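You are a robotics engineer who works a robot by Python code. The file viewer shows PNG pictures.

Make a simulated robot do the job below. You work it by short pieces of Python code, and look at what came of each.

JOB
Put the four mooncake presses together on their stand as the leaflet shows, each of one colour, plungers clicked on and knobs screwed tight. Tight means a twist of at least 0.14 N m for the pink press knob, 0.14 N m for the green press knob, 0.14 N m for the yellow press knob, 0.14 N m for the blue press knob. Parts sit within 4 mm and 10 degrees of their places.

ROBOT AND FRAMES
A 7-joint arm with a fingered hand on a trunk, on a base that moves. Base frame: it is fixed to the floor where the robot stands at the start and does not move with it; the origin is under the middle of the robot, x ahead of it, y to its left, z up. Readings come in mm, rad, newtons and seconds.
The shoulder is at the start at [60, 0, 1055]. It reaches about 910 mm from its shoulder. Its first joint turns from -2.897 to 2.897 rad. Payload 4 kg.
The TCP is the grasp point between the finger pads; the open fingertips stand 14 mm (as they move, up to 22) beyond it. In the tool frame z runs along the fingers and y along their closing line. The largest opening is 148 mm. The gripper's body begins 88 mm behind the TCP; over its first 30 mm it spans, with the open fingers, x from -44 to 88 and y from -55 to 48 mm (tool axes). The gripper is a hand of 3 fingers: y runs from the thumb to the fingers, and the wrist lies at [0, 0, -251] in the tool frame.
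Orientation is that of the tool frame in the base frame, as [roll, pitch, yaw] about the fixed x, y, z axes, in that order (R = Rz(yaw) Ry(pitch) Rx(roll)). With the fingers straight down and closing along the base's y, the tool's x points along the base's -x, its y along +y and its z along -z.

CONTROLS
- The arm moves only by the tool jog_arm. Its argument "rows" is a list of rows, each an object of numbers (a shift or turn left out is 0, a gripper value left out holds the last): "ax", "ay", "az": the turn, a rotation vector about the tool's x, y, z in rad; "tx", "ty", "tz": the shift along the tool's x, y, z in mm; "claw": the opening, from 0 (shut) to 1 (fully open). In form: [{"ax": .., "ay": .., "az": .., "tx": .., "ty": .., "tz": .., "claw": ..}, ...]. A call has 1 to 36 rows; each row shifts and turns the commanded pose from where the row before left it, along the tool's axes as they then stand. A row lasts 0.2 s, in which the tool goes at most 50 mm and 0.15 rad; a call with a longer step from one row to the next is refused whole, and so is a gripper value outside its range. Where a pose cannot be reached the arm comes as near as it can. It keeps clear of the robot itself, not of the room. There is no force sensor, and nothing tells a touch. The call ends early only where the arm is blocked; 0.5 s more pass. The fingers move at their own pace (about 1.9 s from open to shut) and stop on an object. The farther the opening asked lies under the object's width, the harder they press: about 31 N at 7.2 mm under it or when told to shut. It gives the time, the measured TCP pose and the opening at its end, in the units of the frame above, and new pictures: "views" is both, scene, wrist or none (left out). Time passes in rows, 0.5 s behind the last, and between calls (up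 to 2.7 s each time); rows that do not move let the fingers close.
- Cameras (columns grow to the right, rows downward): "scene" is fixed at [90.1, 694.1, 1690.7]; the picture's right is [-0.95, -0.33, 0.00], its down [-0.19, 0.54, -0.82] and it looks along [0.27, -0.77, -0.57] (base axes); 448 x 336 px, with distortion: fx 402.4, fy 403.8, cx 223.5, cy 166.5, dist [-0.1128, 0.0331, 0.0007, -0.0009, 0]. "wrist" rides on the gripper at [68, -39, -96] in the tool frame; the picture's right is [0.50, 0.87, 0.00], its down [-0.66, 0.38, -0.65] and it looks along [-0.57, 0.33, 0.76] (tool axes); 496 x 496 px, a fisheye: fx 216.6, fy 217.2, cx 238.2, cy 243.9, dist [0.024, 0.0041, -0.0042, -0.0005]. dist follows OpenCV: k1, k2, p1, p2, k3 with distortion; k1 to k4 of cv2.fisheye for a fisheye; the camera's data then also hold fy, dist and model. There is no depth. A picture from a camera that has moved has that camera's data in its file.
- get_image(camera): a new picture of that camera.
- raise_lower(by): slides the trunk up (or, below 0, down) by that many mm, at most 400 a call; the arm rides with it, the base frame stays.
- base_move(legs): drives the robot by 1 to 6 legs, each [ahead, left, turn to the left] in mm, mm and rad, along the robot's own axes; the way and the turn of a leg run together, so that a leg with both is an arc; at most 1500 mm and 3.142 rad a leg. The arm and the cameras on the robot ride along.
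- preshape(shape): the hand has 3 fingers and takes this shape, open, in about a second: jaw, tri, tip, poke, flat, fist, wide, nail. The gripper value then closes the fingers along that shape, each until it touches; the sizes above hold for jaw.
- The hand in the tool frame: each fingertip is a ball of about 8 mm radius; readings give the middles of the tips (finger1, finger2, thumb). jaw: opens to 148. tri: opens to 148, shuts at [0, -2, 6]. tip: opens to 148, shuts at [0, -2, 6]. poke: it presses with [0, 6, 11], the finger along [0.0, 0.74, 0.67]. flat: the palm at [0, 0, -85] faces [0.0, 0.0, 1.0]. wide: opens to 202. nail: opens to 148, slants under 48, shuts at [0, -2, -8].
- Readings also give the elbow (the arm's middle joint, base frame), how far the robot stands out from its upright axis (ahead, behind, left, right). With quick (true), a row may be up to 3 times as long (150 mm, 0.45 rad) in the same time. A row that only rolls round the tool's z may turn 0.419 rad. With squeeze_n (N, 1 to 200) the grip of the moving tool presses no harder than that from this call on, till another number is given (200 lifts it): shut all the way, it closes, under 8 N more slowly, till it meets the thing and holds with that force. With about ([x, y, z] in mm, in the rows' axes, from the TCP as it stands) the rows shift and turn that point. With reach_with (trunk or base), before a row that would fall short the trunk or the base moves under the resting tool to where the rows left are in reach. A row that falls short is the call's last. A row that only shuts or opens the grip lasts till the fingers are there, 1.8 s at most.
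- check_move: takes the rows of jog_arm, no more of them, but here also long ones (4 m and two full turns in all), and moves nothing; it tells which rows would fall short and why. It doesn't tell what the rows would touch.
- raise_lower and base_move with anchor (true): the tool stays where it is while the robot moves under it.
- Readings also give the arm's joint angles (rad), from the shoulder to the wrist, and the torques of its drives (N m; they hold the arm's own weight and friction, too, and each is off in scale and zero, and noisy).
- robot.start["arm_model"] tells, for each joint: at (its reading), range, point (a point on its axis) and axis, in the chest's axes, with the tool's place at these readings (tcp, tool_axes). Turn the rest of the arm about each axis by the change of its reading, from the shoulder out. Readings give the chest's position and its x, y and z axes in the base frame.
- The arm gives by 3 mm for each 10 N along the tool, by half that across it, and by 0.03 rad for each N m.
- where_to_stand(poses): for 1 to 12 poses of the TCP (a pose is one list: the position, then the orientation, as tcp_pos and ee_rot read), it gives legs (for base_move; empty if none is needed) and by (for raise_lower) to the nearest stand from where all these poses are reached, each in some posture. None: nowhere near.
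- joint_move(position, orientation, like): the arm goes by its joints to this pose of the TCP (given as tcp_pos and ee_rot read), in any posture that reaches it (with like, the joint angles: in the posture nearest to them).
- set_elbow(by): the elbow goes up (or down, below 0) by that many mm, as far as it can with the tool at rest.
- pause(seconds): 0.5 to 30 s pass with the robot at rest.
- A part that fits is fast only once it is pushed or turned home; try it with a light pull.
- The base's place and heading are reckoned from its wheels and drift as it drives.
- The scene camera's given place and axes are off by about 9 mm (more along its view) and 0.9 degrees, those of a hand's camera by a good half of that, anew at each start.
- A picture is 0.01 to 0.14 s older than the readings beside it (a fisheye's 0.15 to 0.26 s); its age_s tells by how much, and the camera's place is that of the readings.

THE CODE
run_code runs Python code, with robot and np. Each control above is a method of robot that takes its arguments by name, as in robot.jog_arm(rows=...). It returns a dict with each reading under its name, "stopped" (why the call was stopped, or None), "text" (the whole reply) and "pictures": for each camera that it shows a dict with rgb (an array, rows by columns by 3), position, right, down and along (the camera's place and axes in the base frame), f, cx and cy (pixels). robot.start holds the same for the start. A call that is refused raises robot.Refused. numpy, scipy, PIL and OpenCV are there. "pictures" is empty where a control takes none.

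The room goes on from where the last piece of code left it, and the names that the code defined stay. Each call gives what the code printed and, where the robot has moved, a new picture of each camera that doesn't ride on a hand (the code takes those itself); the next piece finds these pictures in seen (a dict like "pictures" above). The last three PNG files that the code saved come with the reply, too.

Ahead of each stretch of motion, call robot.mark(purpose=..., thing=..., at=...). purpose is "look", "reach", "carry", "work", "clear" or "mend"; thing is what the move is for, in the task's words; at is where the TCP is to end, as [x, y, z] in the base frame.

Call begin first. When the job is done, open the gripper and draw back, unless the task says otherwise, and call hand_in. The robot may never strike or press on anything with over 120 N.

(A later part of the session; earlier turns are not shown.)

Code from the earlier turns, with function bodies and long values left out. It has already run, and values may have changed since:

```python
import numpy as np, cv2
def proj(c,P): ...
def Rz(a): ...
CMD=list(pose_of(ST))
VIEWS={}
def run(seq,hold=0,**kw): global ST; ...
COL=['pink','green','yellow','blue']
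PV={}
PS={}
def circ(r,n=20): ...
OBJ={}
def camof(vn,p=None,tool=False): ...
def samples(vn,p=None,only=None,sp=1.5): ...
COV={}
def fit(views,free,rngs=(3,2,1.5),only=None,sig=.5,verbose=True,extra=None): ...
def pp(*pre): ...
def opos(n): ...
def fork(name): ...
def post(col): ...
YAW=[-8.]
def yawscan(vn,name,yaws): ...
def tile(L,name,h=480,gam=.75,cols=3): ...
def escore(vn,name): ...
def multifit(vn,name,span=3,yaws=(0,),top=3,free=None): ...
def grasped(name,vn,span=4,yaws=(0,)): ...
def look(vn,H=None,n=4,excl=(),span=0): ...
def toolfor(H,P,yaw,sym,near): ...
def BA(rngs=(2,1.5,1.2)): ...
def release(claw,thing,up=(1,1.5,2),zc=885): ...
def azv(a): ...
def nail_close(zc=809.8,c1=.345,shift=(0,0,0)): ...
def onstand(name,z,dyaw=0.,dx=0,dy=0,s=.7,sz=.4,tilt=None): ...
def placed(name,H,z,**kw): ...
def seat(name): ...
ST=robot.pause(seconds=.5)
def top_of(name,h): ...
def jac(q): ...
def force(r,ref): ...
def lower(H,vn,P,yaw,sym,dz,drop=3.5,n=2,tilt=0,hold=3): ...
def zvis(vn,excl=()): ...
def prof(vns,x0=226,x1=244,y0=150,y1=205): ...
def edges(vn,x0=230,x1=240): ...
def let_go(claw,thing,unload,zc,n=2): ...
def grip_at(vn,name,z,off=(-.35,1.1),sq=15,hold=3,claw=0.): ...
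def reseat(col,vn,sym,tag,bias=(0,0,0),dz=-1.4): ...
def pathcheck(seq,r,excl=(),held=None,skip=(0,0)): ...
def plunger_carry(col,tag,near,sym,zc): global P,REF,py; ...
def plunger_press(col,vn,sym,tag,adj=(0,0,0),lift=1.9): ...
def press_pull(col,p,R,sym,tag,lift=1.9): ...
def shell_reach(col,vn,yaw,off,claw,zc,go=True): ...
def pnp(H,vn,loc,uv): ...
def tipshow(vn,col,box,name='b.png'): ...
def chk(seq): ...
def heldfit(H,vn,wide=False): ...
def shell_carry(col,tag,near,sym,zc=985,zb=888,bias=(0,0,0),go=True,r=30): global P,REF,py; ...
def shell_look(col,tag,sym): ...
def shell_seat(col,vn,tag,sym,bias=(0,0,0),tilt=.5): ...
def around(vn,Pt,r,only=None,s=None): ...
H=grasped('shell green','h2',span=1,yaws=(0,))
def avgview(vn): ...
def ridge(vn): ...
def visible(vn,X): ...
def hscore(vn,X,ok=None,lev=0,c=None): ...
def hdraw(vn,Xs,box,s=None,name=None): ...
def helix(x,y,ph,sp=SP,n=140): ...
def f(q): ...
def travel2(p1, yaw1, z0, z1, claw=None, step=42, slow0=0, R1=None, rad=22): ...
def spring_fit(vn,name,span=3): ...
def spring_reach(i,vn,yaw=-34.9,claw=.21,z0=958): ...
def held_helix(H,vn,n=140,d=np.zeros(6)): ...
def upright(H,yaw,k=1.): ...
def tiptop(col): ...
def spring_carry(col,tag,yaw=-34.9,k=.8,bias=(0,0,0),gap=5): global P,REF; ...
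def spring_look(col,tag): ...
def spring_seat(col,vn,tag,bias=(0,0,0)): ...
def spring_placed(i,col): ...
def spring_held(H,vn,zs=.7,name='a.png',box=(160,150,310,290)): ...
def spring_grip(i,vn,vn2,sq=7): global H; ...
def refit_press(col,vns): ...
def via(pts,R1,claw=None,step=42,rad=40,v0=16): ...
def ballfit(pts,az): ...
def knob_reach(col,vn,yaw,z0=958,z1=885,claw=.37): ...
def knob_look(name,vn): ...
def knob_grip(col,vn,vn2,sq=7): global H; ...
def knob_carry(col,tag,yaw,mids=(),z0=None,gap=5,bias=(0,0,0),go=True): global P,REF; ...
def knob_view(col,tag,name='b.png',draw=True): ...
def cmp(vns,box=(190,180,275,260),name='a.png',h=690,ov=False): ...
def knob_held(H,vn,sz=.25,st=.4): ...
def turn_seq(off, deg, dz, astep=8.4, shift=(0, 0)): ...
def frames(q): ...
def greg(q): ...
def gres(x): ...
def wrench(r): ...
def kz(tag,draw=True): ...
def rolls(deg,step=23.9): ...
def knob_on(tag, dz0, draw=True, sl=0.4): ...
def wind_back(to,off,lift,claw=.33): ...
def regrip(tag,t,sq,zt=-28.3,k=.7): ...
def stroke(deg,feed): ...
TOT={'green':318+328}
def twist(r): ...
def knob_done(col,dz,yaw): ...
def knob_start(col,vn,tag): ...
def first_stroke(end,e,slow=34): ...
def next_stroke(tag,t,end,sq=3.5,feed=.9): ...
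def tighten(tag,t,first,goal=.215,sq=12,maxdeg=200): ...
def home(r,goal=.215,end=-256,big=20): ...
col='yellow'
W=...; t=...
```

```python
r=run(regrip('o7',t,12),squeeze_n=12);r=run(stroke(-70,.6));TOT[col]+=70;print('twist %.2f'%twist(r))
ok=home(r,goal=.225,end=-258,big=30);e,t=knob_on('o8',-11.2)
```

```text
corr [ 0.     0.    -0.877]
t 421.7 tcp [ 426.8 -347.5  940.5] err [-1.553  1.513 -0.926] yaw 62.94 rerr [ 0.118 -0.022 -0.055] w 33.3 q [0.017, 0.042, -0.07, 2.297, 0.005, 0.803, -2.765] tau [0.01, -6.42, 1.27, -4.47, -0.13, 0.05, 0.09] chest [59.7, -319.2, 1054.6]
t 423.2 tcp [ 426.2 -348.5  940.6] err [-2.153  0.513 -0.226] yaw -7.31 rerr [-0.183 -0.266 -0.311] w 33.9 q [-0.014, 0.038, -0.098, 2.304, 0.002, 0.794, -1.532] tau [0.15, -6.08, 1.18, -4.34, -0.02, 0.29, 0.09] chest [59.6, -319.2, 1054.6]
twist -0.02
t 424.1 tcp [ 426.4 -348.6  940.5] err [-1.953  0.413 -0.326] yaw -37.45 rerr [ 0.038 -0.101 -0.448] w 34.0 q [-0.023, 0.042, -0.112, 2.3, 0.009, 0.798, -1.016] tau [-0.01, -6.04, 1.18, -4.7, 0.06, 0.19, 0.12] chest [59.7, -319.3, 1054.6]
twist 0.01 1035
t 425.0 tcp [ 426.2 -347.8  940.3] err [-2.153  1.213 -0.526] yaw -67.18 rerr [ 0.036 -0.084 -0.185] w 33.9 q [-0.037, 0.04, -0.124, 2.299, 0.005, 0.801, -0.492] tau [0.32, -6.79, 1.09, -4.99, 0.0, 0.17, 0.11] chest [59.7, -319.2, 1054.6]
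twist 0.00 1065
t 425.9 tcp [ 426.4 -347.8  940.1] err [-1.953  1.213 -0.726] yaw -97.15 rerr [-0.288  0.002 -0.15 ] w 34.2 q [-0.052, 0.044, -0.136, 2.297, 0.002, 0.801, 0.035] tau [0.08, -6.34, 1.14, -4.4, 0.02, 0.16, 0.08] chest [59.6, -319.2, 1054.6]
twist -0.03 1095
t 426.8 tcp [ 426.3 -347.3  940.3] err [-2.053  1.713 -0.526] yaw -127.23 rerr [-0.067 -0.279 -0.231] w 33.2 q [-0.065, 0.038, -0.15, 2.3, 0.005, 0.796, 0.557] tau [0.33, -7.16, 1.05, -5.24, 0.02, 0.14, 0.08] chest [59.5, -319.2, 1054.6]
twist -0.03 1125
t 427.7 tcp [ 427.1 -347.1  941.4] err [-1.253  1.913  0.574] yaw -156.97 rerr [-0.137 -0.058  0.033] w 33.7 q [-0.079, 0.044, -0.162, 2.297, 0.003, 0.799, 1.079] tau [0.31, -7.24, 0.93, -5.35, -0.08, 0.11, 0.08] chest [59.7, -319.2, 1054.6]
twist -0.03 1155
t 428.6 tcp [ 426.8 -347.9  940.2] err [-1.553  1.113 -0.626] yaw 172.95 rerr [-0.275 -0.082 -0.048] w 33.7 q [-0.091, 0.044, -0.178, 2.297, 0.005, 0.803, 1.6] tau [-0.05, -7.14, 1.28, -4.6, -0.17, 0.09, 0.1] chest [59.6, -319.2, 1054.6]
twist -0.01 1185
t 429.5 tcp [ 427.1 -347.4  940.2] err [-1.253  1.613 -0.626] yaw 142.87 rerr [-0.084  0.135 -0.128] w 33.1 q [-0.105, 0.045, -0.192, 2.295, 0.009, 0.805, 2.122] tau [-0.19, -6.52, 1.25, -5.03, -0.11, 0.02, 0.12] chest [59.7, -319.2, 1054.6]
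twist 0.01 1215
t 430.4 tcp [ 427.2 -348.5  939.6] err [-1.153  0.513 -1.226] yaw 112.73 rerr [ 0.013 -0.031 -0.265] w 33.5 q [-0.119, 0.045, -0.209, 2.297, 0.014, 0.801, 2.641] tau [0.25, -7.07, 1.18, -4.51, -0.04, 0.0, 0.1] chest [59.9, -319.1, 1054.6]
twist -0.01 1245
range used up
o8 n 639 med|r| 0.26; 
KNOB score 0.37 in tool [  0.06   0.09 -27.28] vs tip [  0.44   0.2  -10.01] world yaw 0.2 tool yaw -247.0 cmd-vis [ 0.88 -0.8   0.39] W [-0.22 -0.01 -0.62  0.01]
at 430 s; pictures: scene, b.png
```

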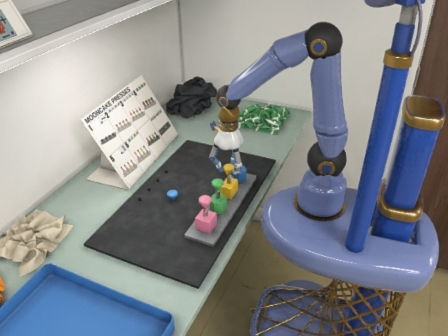

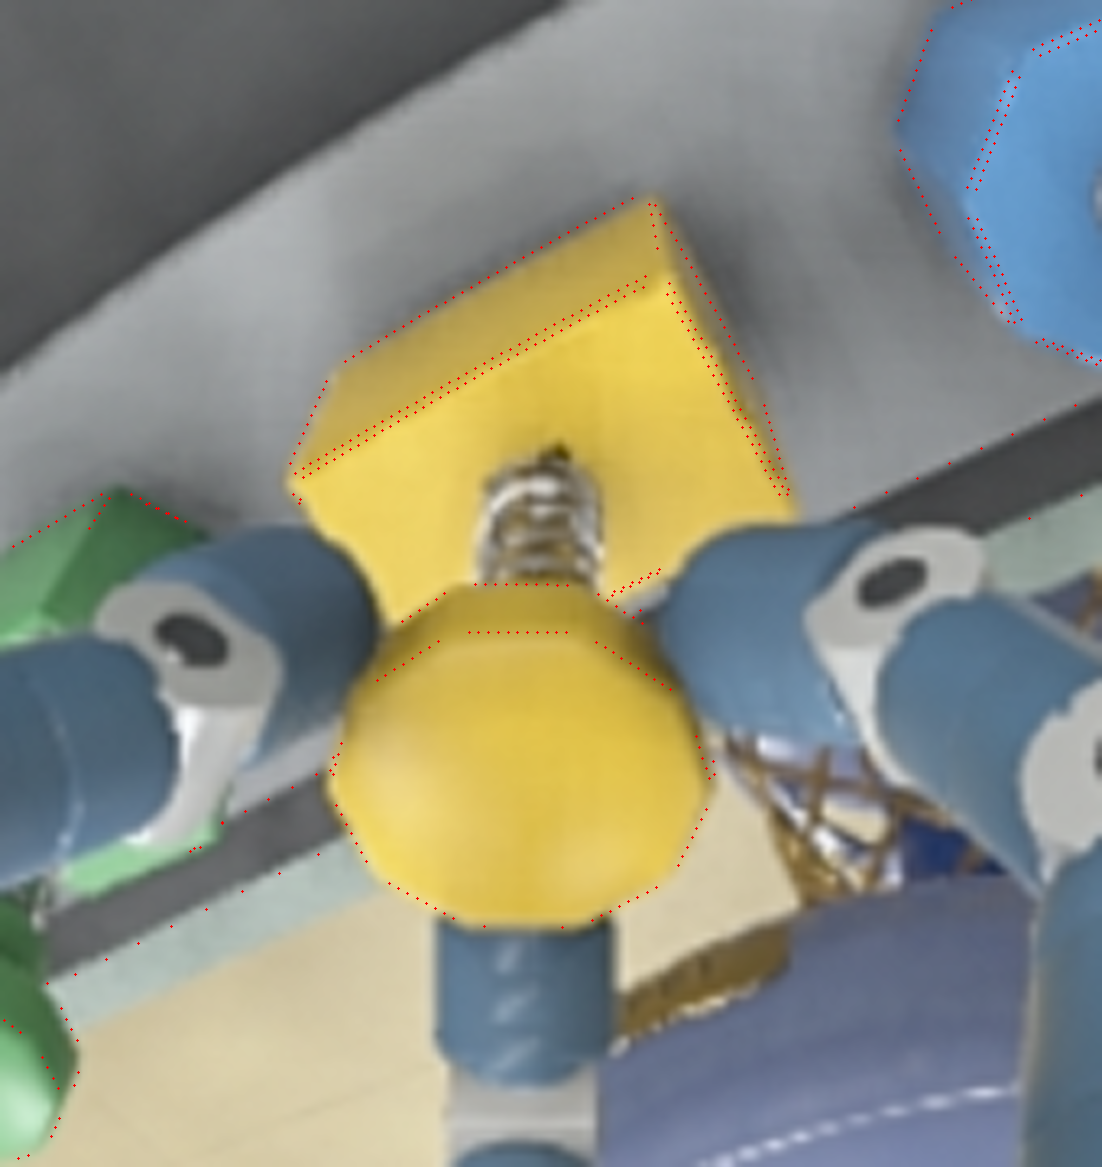

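```python
r=wind_back(45,(0,0),0.);e,t=knob_on('o9',-11.2)
r=run(regrip('o9',t,12),squeeze_n=12);r=run([(CMD[0]-[0,0,.6],Rz(np.radians(-8))@CMD[1],None)]);YAW[0]-=8;TOT[col]+=8
ok=home(r,goal=.225,end=-200,big=23.9);e,t=knob_on('o10',-11.4)
```

```text
t 434.7 tcp [ 426.7 -348.4  939.9] err [-1.653  0.613 -0.926] yaw 44.95 rerr [-0.186 -0.267 -0.046] w 47.6 q [0.049, 0.04, -0.035, 2.299, -0.002, 0.798, -2.442] tau [-0.13, -6.94, 1.06, -4.35, -0.19, 0.14, 0.13] chest [59.6, -319.1, 1054.6]
o9 n 821 med|r| 0.32; 
KNOB score 0.38 in tool [  0.38   0.31 -28.26] vs tip [ -0.14   0.01 -11.35] world yaw 0.6 tool yaw 45.0 cmd-vis [ 1.67 -0.2   0.75] W [ 0.29  0.3  -0.55  0.03]
corr [0. 0. 0.]
t 435.8 tcp [ 426.7 -348.6  939.6] err [-1.653  0.413 -1.226] yaw 44.84 rerr [-0.146 -0.226 -0.161] w 34.1 q [0.049, 0.04, -0.035, 2.3, -0.002, 0.798, -2.438] tau [-0.02, -6.34, 1.31, -4.56, -0.07, 0.03, 0.1] chest [59.7, -319.2, 1054.6]
t 436.4 tcp [ 426.2 -347.3  940.4] err [-2.153  1.713  0.174] yaw 37.05 rerr [-0.302 -0.227  0.047] w 34.1 q [0.045, 0.042, -0.038, 2.3, -0.003, 0.796, -2.304] tau [-0.2, -6.08, 1.32, -4.59, -0.12, 0.14, 0.15] chest [59.6, -319.2, 1054.6]
t 437.1 tcp [ 426.2 -347.4  940.4] err [-2.153  1.613  0.174] yaw 12.87 rerr [-0.312 -0.072 -0.232] w 34.1 q [0.033, 0.042, -0.049, 2.299, -0.003, 0.798, -1.88] tau [0.01, -6.18, 1.2, -4.55, -0.12, 0.18, 0.11] chest [59.6, -319.2, 1054.6]
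twist 0.00 1276.9
t 437.7 tcp [ 426.6 -347.   940.3] err [-1.753  2.013  0.074] yaw -10.98 rerr [-0.483  0.093 -0.177] w 34.5 q [0.019, 0.045, -0.059, 2.295, -0.005, 0.801, -1.459] tau [-0.04, -6.76, 1.06, -4.17, -0.06, 0.04, 0.15] chest [59.6, -319.2, 1054.6]
twist 0.04 1300.8000000000002
t 438.3 tcp [ 427.5 -347.   940.7] err [-0.853  2.013  0.474] yaw -34.76 rerr [-0.282  0.056 -0.055] w 34.6 q [0.009, 0.045, -0.072, 2.297, -0.005, 0.799, -1.047] tau [-0.1, -5.93, 1.32, -4.55, 0.11, 0.18, 0.15] chest [59.7, -319.2, 1054.6]
twist 0.04 1324.7000000000003
t 438.9 tcp [ 427.6 -347.3  940.7] err [-0.753  1.713  0.474] yaw -58.36 rerr [-0.422 -0.299  0.239] w 34.2 q [-0.002, 0.042, -0.086, 2.3, -0.002, 0.794, -0.635] tau [0.14, -6.0, 1.33, -4.38, 0.22, 0.28, 0.21] chest [59.6, -319.3, 1054.6]
twist 0.10 1348.6000000000004
t 439.5 tcp [ 427.6 -347.3  940.9] err [-0.753  1.713  0.674] yaw -66.33 rerr [-0.329 -0.106  0.275] w 33.9 q [-0.005, 0.044, -0.089, 2.297, -0.002, 0.798, -0.497] tau [-0.2, -6.18, 1.03, -4.48, 0.16, 0.32, 0.24] chest [59.6, -319.2, 1054.6]
twist 0.13 1356.6000000000004
t 440.0 tcp [ 427.7 -347.3  941.1] err [-0.653  1.713  0.874] yaw -74.18 rerr [-0.3    0.011  0.425] w 33.8 q [-0.01, 0.045, -0.093, 2.295, -0.003, 0.801, -0.36] tau [-0.12, -6.86, 0.99, -5.12, 0.18, 0.22, 0.31] chest [59.7, -319.2, 1054.5]
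twist 0.20 1364.6000000000004
t 440.6 tcp [ 427.4 -347.5  940.9] err [-0.953  1.513  0.674] yaw -78.64 rerr [-0.299  0.034  0.456] w 33.8 q [-0.012, 0.045, -0.094, 2.295, -0.002, 0.801, -0.283] tau [0.15, -6.0, 1.21, -4.27, 0.17, 0.41, 0.29] chest [59.7, -319.2, 1054.6]
twist 0.18 1369.1000000000004
t 441.3 tcp [ 426.2 -348.1  940.7] err [-2.153  0.913  0.474] yaw -82.94 rerr [-0.309  0.171  0.659] w 33.8 q [-0.014, 0.044, -0.098, 2.297, -0.002, 0.801, -0.208] tau [0.25, -5.64, 1.24, -3.87, 0.13, 0.59, 0.31] chest [59.8, -319.2, 1054.6]
twist 0.20 1373.6000000000004
t 442.0 tcp [ 426.  -347.7  940.7] err [-2.353  1.313  0.474] yaw -87.81 rerr [-0.345  0.022  0.289] w 34.0 q [-0.017, 0.044, -0.099, 2.299, -0.002, 0.801, -0.122] tau [0.05, -6.23, 1.38, -2.95, 0.36, 0.7, 0.39] chest [59.8, -319.3, 1054.6]
twist 0.28 1378.1000000000004
final twist 0.280
o10 n 977 med|r| 0.35; 
KNOB score 0.31 in tool [ -0.21   0.13 -27.91] vs tip [  0.18   0.29 -11.75] world yaw 17.1 tool yaw -88.1 cmd-vis [ 1.33 -0.82  0.9 ] W [ 2.18 -1.45  0.92  0.3 ]
at 442 s; pictures: scene, b.png
```

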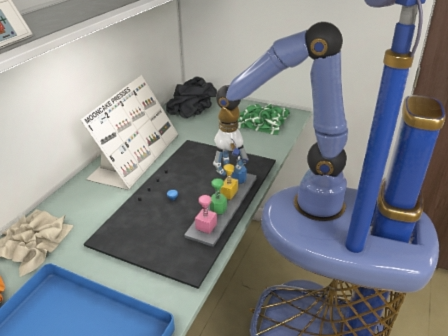

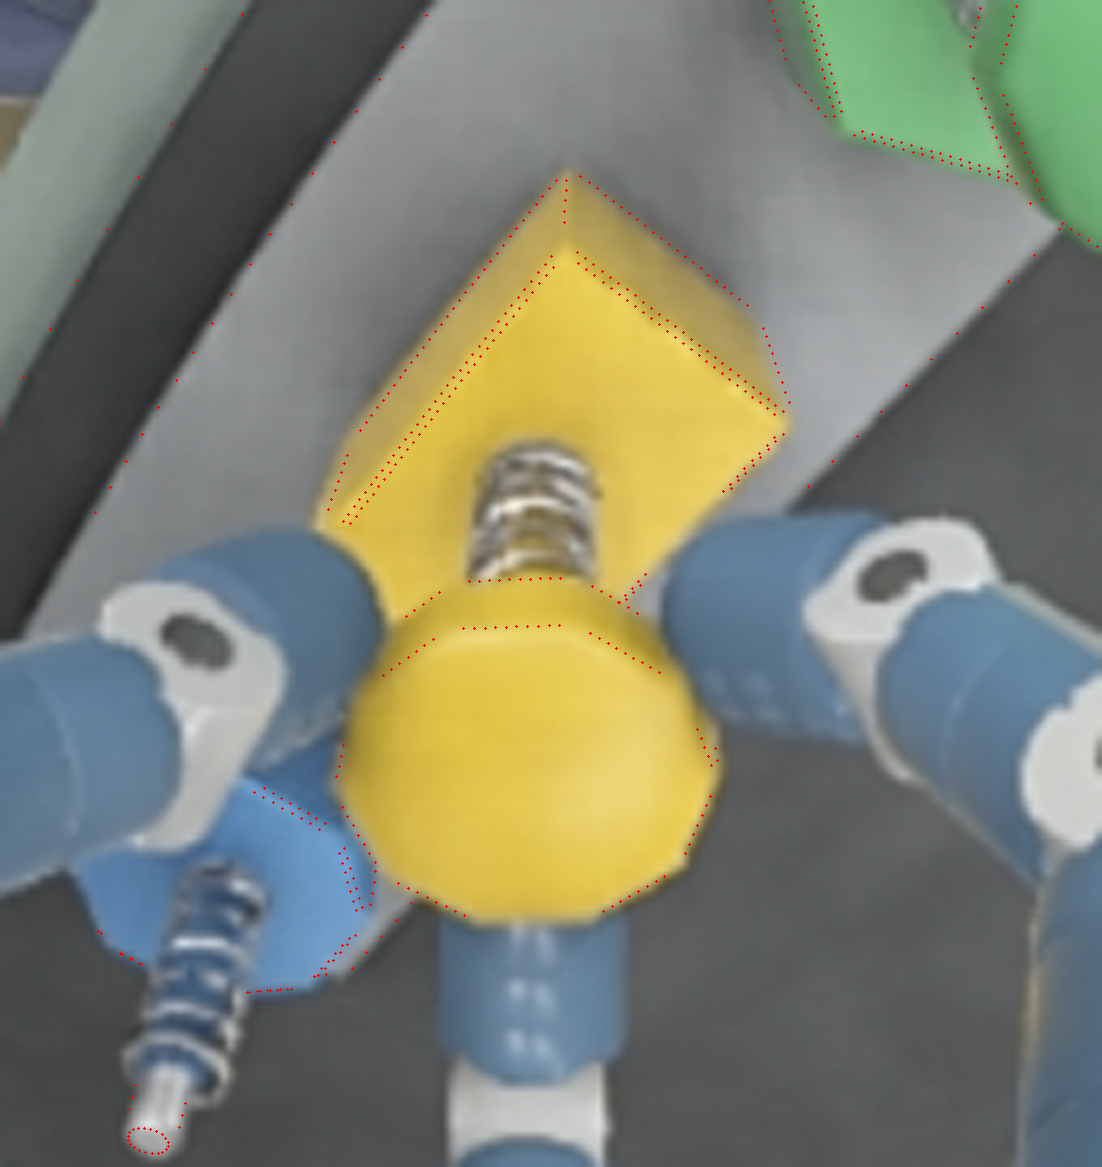

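```python
src=open('fitlib.py').read()
src=src.replace("prism(circ(p['kn_sr']),0,p['kn_h1'],True,use='v')","prism(circ(p['kn_sr']),0,p['kn_h1'],True,use='Bv')");open('fitlib.py','w').write(src)
exec(src[src.index('def local(o,p)'):src.index('def opose')])
def views_of(name):
    out=[]
    for vn,v in VIEWS.items():
        if v['model']=='fisheye' and name in v.get('objs',[]):
            s=samples(vn,only=[name]).get(name)
            if s and len(s['uv'])>25: out.append((vn,len(s['uv']),np.round(s['uv'].mean(0)).astype(int).tolist(),round(np.linalg.norm(camof(vn)['position']-opos(name)))))
    return out
for c_ in ('green','pink'): print(c_,views_of('knob '+c_))
```

```text
green [('m3', 113, [269, 78], 148), ('m4a', 132, [275, 80], 143), ('m4b', 140, [274, 80], 137), ('m5', 162, [299, 94], 137), ('m6', 153, [320, 107], 141), ('m7', 170, [162, 91], 140), ('m8', 152, [341, 125], 146), ('m9', 134, [248, 74], 134), ('m10', 94, [102, 195], 173), ('m11', 64, [100, 198], 176), ('o9', 40, [258, 298], 215), ('o10', 165, [330, 114], 140)]
pink []
at 442 s; pictures: none, as the robot has not moved
```

```python
n='knob green';vs=['m4a','m5','m6','m7','m8','m9','m10','m11','o9','o10']
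PS[n+'.x']=PS[n+'.y']=2;PS[n+'.z']=2;PS[n+'.yaw']=10
fit(vs,[n+'.'],rngs=(3,2,1.5,1.2),only=[n]);pp(n+'.');print('green dz',opos(n)-tiptop('green'))
for sub in (['m7','m10','m11'],['m5','m6','m8','m11'],['o9','o10','m7']):
    fit(sub,[n+'.'],rngs=(2,1.5,1.2),only=[n],verbose=False);print(sub,opos(n)-tiptop('green'),COV[n+'.z'])
fit(vs,[n+'.'],rngs=(2,1.5,1.2),only=[n],verbose=False)
tile([around(vn,opos(n)+[0,0,5],48) for vn in ('m11','m7','o10','o9')],'a.png',h=640,cols=2)
```

```text
m4a n 125 med|r| 0.22; m5 n 151 med|r| 0.23; m6 n 138 med|r| 0.27; m7 n 151 med|r| 0.21; m8 n 137 med|r| 0.25; m9 n 130 med|r| 0.13; m10 n 88 med|r| 0.25; m11 n 57 med|r| 0.27; o9 n 36 med|r| 0.23; o10 n 139 med|r| 0.17; 
knob green.x=0.00(0.02) knob green.y=44.97(0.02) knob green.yaw=-42.31(0.27) knob green.z=105.39(0.04)
green dz [  0.006   0.026 -10.799]
['m7', 'm10', 'm11'] [  0.155   0.007 -11.024] 0.11501191103157127
['m5', 'm6', 'm8', 'm11'] [  0.01    0.012 -10.806] 0.07604019913765181
['o9', 'o10', 'm7'] [  0.032   0.043 -10.845] 0.09672680940511784
at 442 s; pictures: a.png
```

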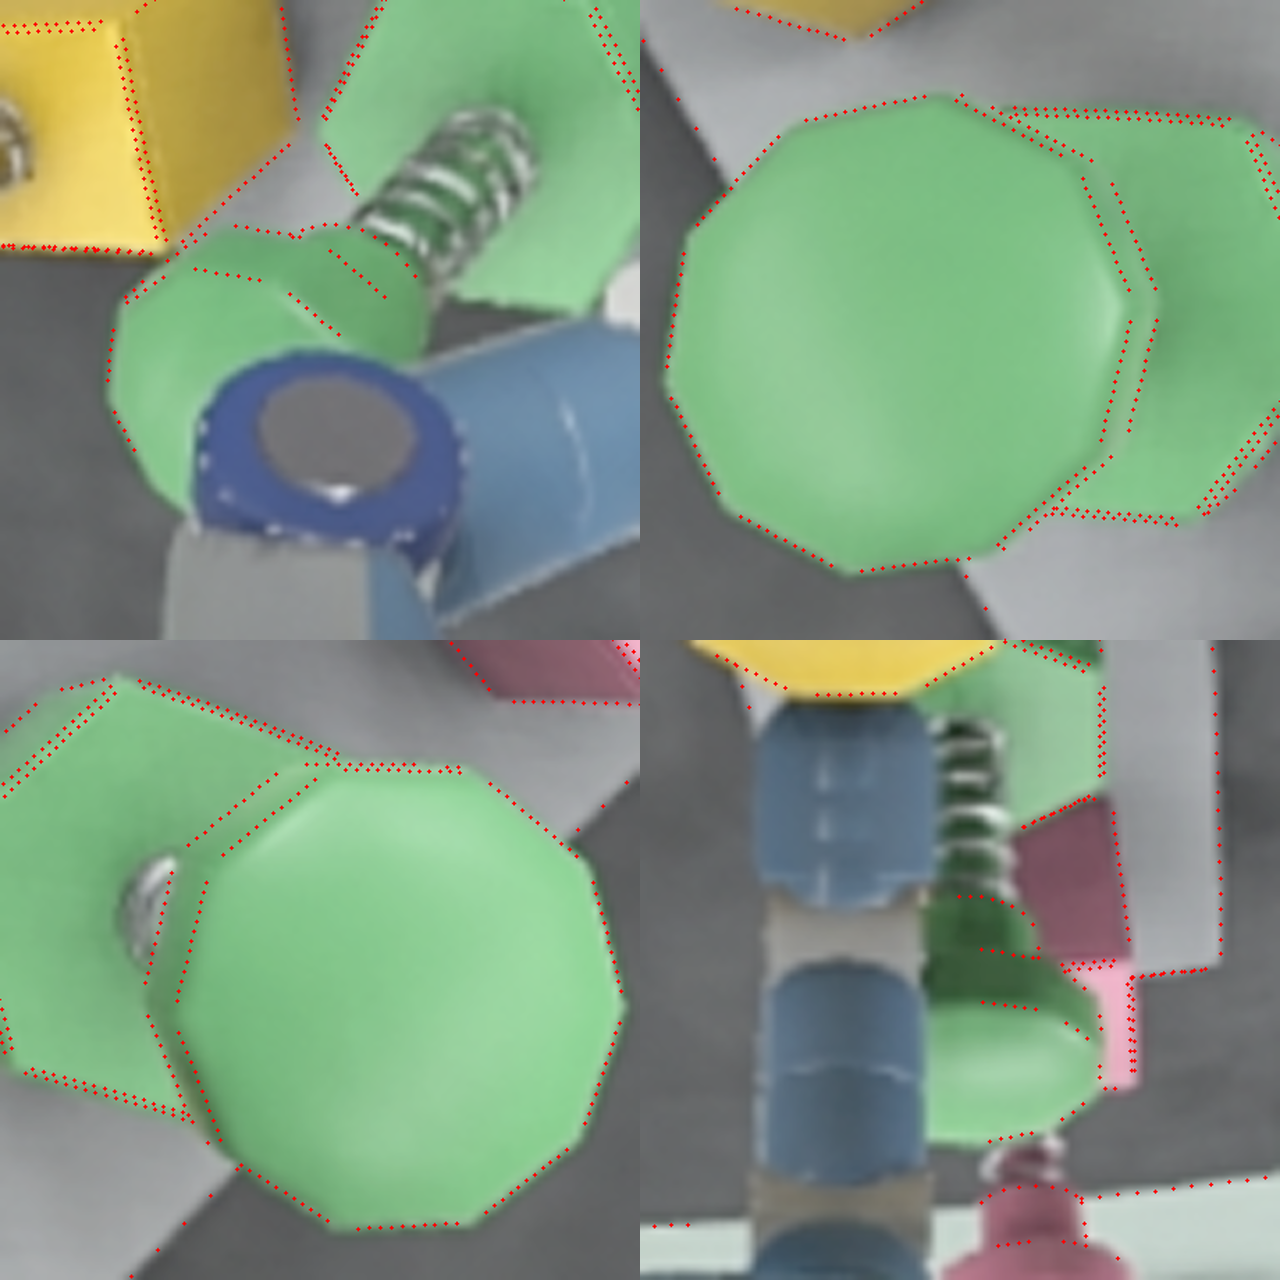

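```python
def objname(vn,base):
    for o in VIEWS[vn].get('objs',[]):
        if o==base or o.startswith(base+'#'): return o
def tipcentre(vn,col):
    c=camof(vn);T0=tiptop(col);u,w=proj(c,np.array([T0]))[0];d=np.linalg.norm(c['position']-T0)
    if not(np.hypot(u-238,w-244)<232 and w<325 and d<260 and (T0-c['position'])@c['along']>0): return None
    if not visible(vn,T0+np.array([[0,0,0],[4,0,0],[-4,0,0],[0,4,0],[0,-4,0.]])).all(): return None
    return (vn,round(u),round(w),round(d))
order=list(VIEWS)
for c_ in COL:
    L=[tipcentre(vn,c_) for vn in order[order.index('r1'):] if 'objs' in VIEWS[vn] and not any(o=='knob '+c_ and OBJ[o].get('on') for o in VIEWS[vn]['objs'])]
    print(c_,[l for l in L if l])
```

```text
pink [('r3', 231, 203, 165), ('r5', 230, 259, 119), ('r8', 342, 207, 188), ('r9', 349, 214, 180), ('r10', 375, 254, 151), ('r13', 419, 214, 241), ('r14', 424, 223, 234), ('r15', 451, 256, 212), ('n6', 355, 195, 161), ('n7', 148, 100, 134), ('n8', 156, 271, 201), ('n9', 205, 294, 209), ('n10', 156, 272, 201), ('n11', 195, 291, 209), ('n12', 176, 285, 206), ('n13', 204, 294, 210), ('m3', 228, 206, 159), ('m4a', 233, 211, 154), ('m4b', 232, 215, 150), ('m5', 231, 219, 148), ('m6', 232, 218, 148), ('m7', 232, 216, 147), ('m7t', 231, 219, 147), ('m8', 232, 219, 147), ('m9', 232, 219, 148), ('m10', 231, 221, 145), ('m11', 231, 221, 146)]
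green [('r3', 123, 206, 190), ('r4', 118, 216, 180), ('r8', 233, 205, 165), ('r10', 236, 258, 120), ('r13', 344, 208, 185), ('r14', 347, 218, 177), ('r15', 371, 259, 147), ('r18', 415, 212, 243), ('r19', 422, 216, 239), ('r20', 451, 249, 216), ('n3', 231, 204, 158), ('n4', 230, 209, 153), ('n5', 231, 213, 150), ('n6', 229, 214, 149), ('n7', 231, 214, 148), ('n8', 231, 215, 148), ('n9', 231, 217, 147), ('n10', 230, 216, 148), ('n11', 230, 217, 148), ('n12', 230, 218, 148), ('n13', 229, 218, 148), ('n14', 231, 218, 147), ('n15', 229, 219, 146), ('n16', 229, 221, 146), ('n17', 229, 220, 146)]
yellow [('r3', 51, 211, 247), ('r4', 46, 219, 240), ('r5', 19, 250, 220), ('r8', 124, 209, 188), ('r9', 119, 216, 178), ('r13', 234, 205, 163), ('r15', 228, 259, 120), ('r18', 341, 206, 188), ('r19', 348, 210, 182), ('r20', 374, 251, 150), ('n3', 249, 73, 138), ('n4', 249, 72, 131), ('n5', 251, 73, 127), ('n7', 280, 285, 205), ('n8', 344, 137, 142), ('n9', 280, 82, 124), ('n10', 343, 138, 141), ('n11', 297, 92, 127), ('n12', 323, 112, 131), ('n13', 279, 84, 125), ('n14', 240, 74, 123), ('n15', 106, 196, 165), ('m10', 25, 191, 222), ('m11', 30, 203, 226), ('o3', 232, 205, 160), ('o4a', 231, 213, 152), ('o4b', 233, 214, 149), ('o5', 233, 215, 149), ('o6', 232, 217, 149), ('o7', 231, 218, 148), ('o8', 231, 219, 146), ('o9', 230, 220, 146), ('o10', 230, 220, 145)]
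blue [('r8', 49, 216, 244), ('r9', 42, 223, 236), ('r10', 15, 257, 214), ('r13', 123, 208, 187), ('r14', 116, 217, 180), ('r18', 232, 204, 166), ('r19', 233, 208, 157), ('r20', 233, 254, 120), ('n6', 60, 250, 252), ('n15', 23, 185, 222), ('n16', 40, 228, 239), ('n17', 41, 229, 239), ('o3', 223, 72, 138), ('o4a', 221, 72, 129), ('o4b', 223, 71, 126), ('o5', 248, 72, 125), ('o6', 255, 75, 124), ('o7', 254, 74, 123), ('o8', 357, 162, 146), ('o9', 197, 77, 123), ('o10', 172, 286, 204)]
at 442 s; pictures: none, as the robot has not moved
```

```python
TV={'pink':['r5','r8','r10','r13','r15','n6','n8','n10','n12'],'green':['r3','r4','r10','r13','r15','r18','r20'],'yellow':['r15','r18','r20','n4','n7','n8','n13','n15'],'blue':['r20','n15','o4a','o5','o8','o9','o10','n16']}
def tipview(vn,col,r=10):
    T0=tiptop(col);c=camof(vn);u,w=np.round(proj(c,np.array([T0]))[0]).astype(int);s=280/(2*r)
    im=cv2.resize(VIEWS[vn]['rgb'][w-r:w+r,u-r:u+r],(280,280),interpolation=cv2.INTER_CUBIC)
    for a,b in proj(c,np.c_[circ(3.0,16),np.zeros(16)]+T0): cv2.circle(im,(int(round((a-u+r+.5)*s-.5)),int(round((b-w+r+.5)*s-.5))),2,(255,0,0),-1)
    cv2.putText(im,col[0]+' '+vn,(4,16),0,.55,(255,0,0),2);return im
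tile([tipview(vn,c_) for c_ in ('green','pink') for vn in TV[c_]],'a.png',h=280,cols=5,gam=1)
tile([tipview(vn,c_) for c_ in ('yellow','blue') for vn in TV[c_]],'b.png',h=280,cols=5,gam=1)
print([(c_,tiptop(c_)) for c_ in COL])
```

```text
[('pink', array([ 442.554, -169.818,  923.358])), ('green', array([ 434.868, -259.379,  923.358])), ('yellow', array([ 427.023, -348.403,  923.158])), ('blue', array([ 419.272, -438.428,  923.658]))]
at 442 s; pictures: a.png, b.png
```

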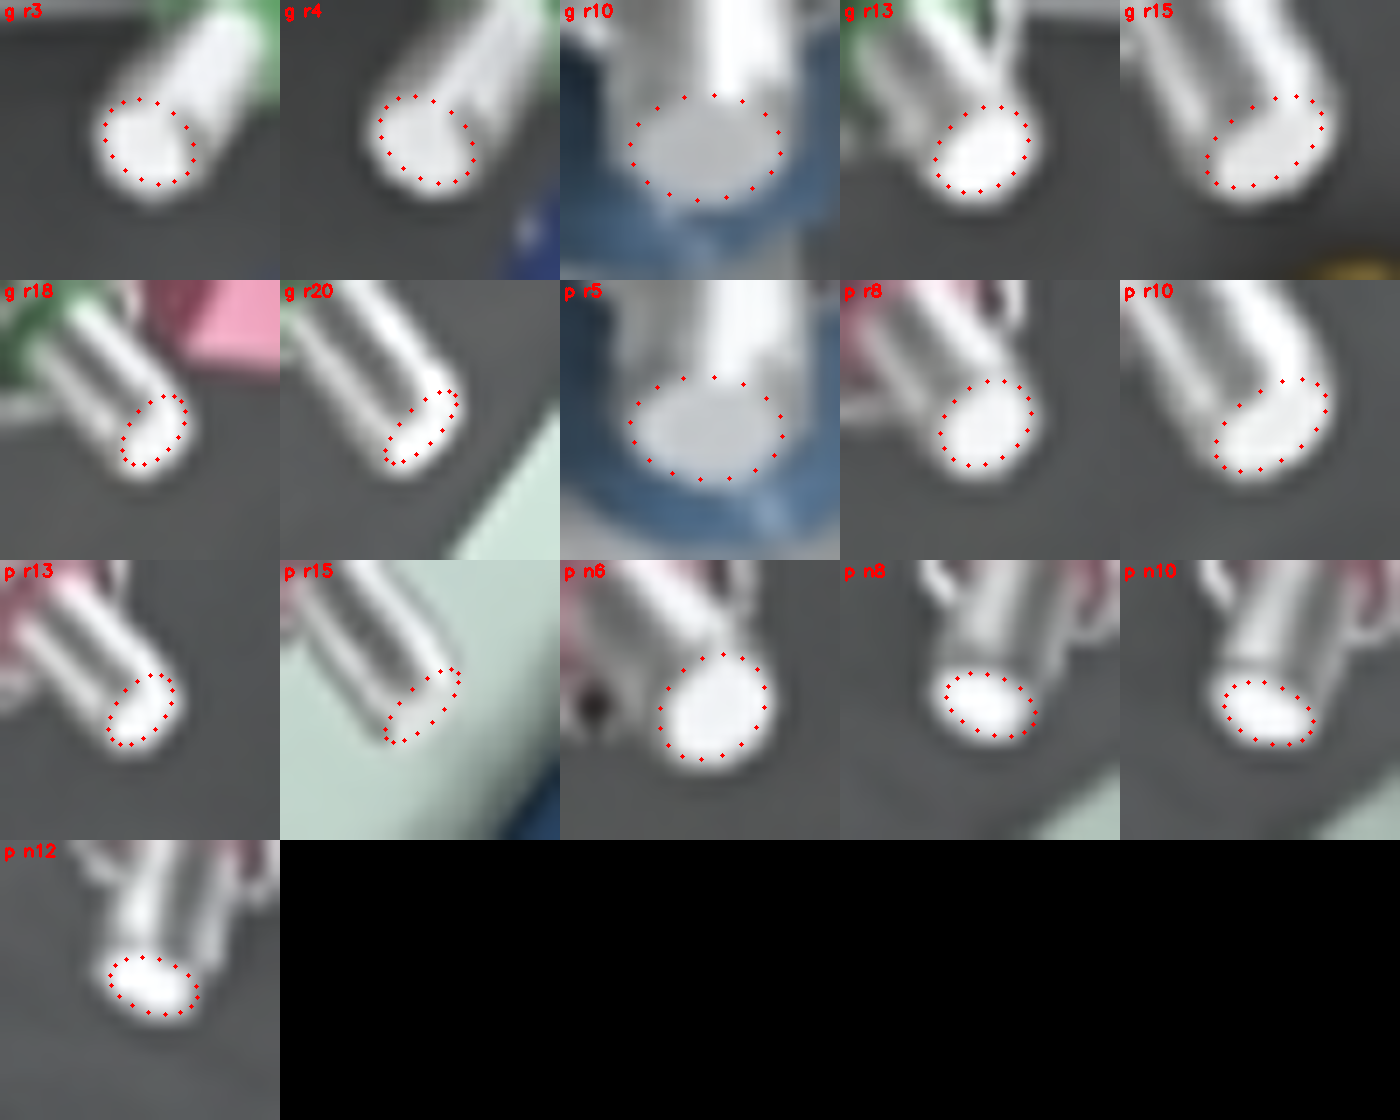

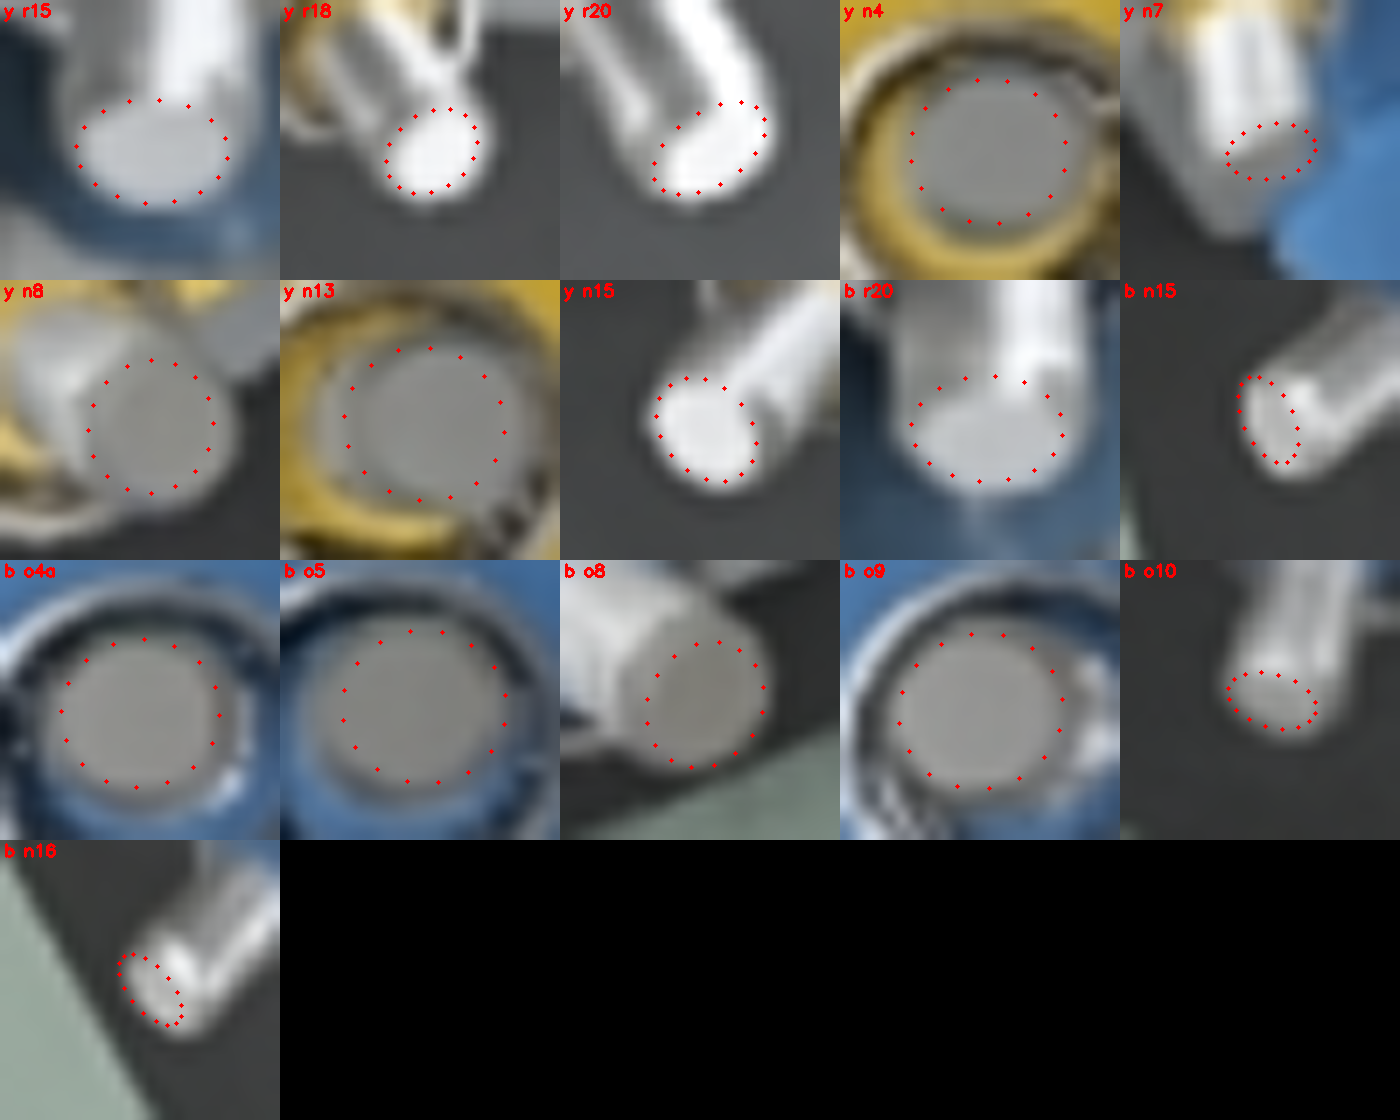

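```python
src=open('fitlib.py').read()
def stem_edges(on):
    s=src if on else src.replace("prism(circ(p['kn_sr']),0,p['kn_h1'],True,use='Bv')","prism(circ(p['kn_sr']),0,p['kn_h1'],True,use='v')")
    exec(s[s.index('def local(o,p)'):s.index('def opose')],globals())
stem_edges(False)
let_go(.34,'yellow knob',0,968,n=1)
e,t=knob_on('o11',-11.6)
knob_done('yellow',-11.5,PV[H+'.yaw']+YAW[0])
old=fork('shell yellow');VIEWS['o11']['objs']=['shell yellow' if o==old else o for o in VIEWS['o11']['objs']];fit(['o11'],['shell yellow.x','shell yellow.y','shell yellow.yaw'],only=['shell yellow']);seat('shell yellow')
knob_reach('blue','q1',-45,z0=970,z1=885)
```

```text
t 443.6 tcp [ 426.6 -348.1  939.8] err [-1.753  0.913 -0.426] yaw -88.21 rerr [-0.232  0.084 -0.112] w 49.2 q [-0.017, 0.045, -0.099, 2.297, -0.002, 0.799, -0.117] tau [0.07, -6.61, 1.15, -4.48, -0.1, 0.16, 0.1] chest [59.6, -319.2, 1054.6]
o11 n 1079 med|r| 0.34; 
KNOB score 0.27 in tool [  0.32   0.57 -27.16] vs tip [  0.25   0.02 -11.46] world yaw 20.0 tool yaw -88.1 cmd-vis [ 1.68 -1.06  1.37] W [ 0.06  0.11 -0.16  0.01]
o11 n 276 med|r| 0.25; 
shell yellow on post: dx 0.02 dy 0.25 z-post -24.75 yaw -0.94 sd [np.float64(0.09), np.float64(0.12), 0, np.float64(0.29)]
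min clearance (21.3, 'knob yellow', 3) of 9
[ 611.273 -284.154  835.869] [(10.0, 'knob blue'), (61.9, 'knob green')]
STOPPED t: 445.2
tcp_pos: [520.5, -312.2, 940.4]
ee_rot: [-3.027, 0.006, 1.977]
grip_width: 71.4
shape: jaw
fingertips: [[39.8, 24.2, 5.8], [-41.2, 23.3, 6.4], [-0.2, -40.8, 5.7]]
joint angles: [-0.086, 0.354, -0.042, 1.878, -0.037, 1.016, -0.344]
joint torques: [-0.01, -10.87, 1.39, -5.2, -0.16, 0.36, 0.13]
elbow: [271.6, -313.1, 1357.5]
joints allow a turn about the tool's z of: [4.363, -3.491]
trunk travel left (down, up): [-491.0, 99.0]
robot x, y, heading: [57.4, -318.2, 0.002]
stands out: [533.0, 315.0, 316.0, 309.0]
chest position: [56.5, -320.3, 1054.5]
chest axes: [[1.0, -0.0035, 0.0018], [0.0035, 1.0, 0.0001], [-0.0018, -0.0001, 1.0]]
stopped in row 6: the arm was blocked; the commanded pose is now the measured one
t 445.2 tcp [ 520.5 -312.2  940.4] err [0. 0. 0.] yaw -66.77 rerr [0. 0. 0.] w 71.4 q [-0.086, 0.354, -0.042, 1.878, -0.037, 1.016, -0.344] tau [-0.01, -10.87, 1.39, -5.2, -0.16, 0.36, 0.13] chest [56.5, -320.3, 1054.5]
q1 n 864 med|r| 0.34; 
scores [0.24, 0.26, 0.26] knob blue.x=613.73(0.28) knob blue.y=-282.63(0.28) knob blue.yaw=-4.82(5.64) knob blue.z=0.00(0.00)
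knob in tool [   8.828  111.307 -121.318]
at 445 s; pictures: scene, b.png, a.png
```

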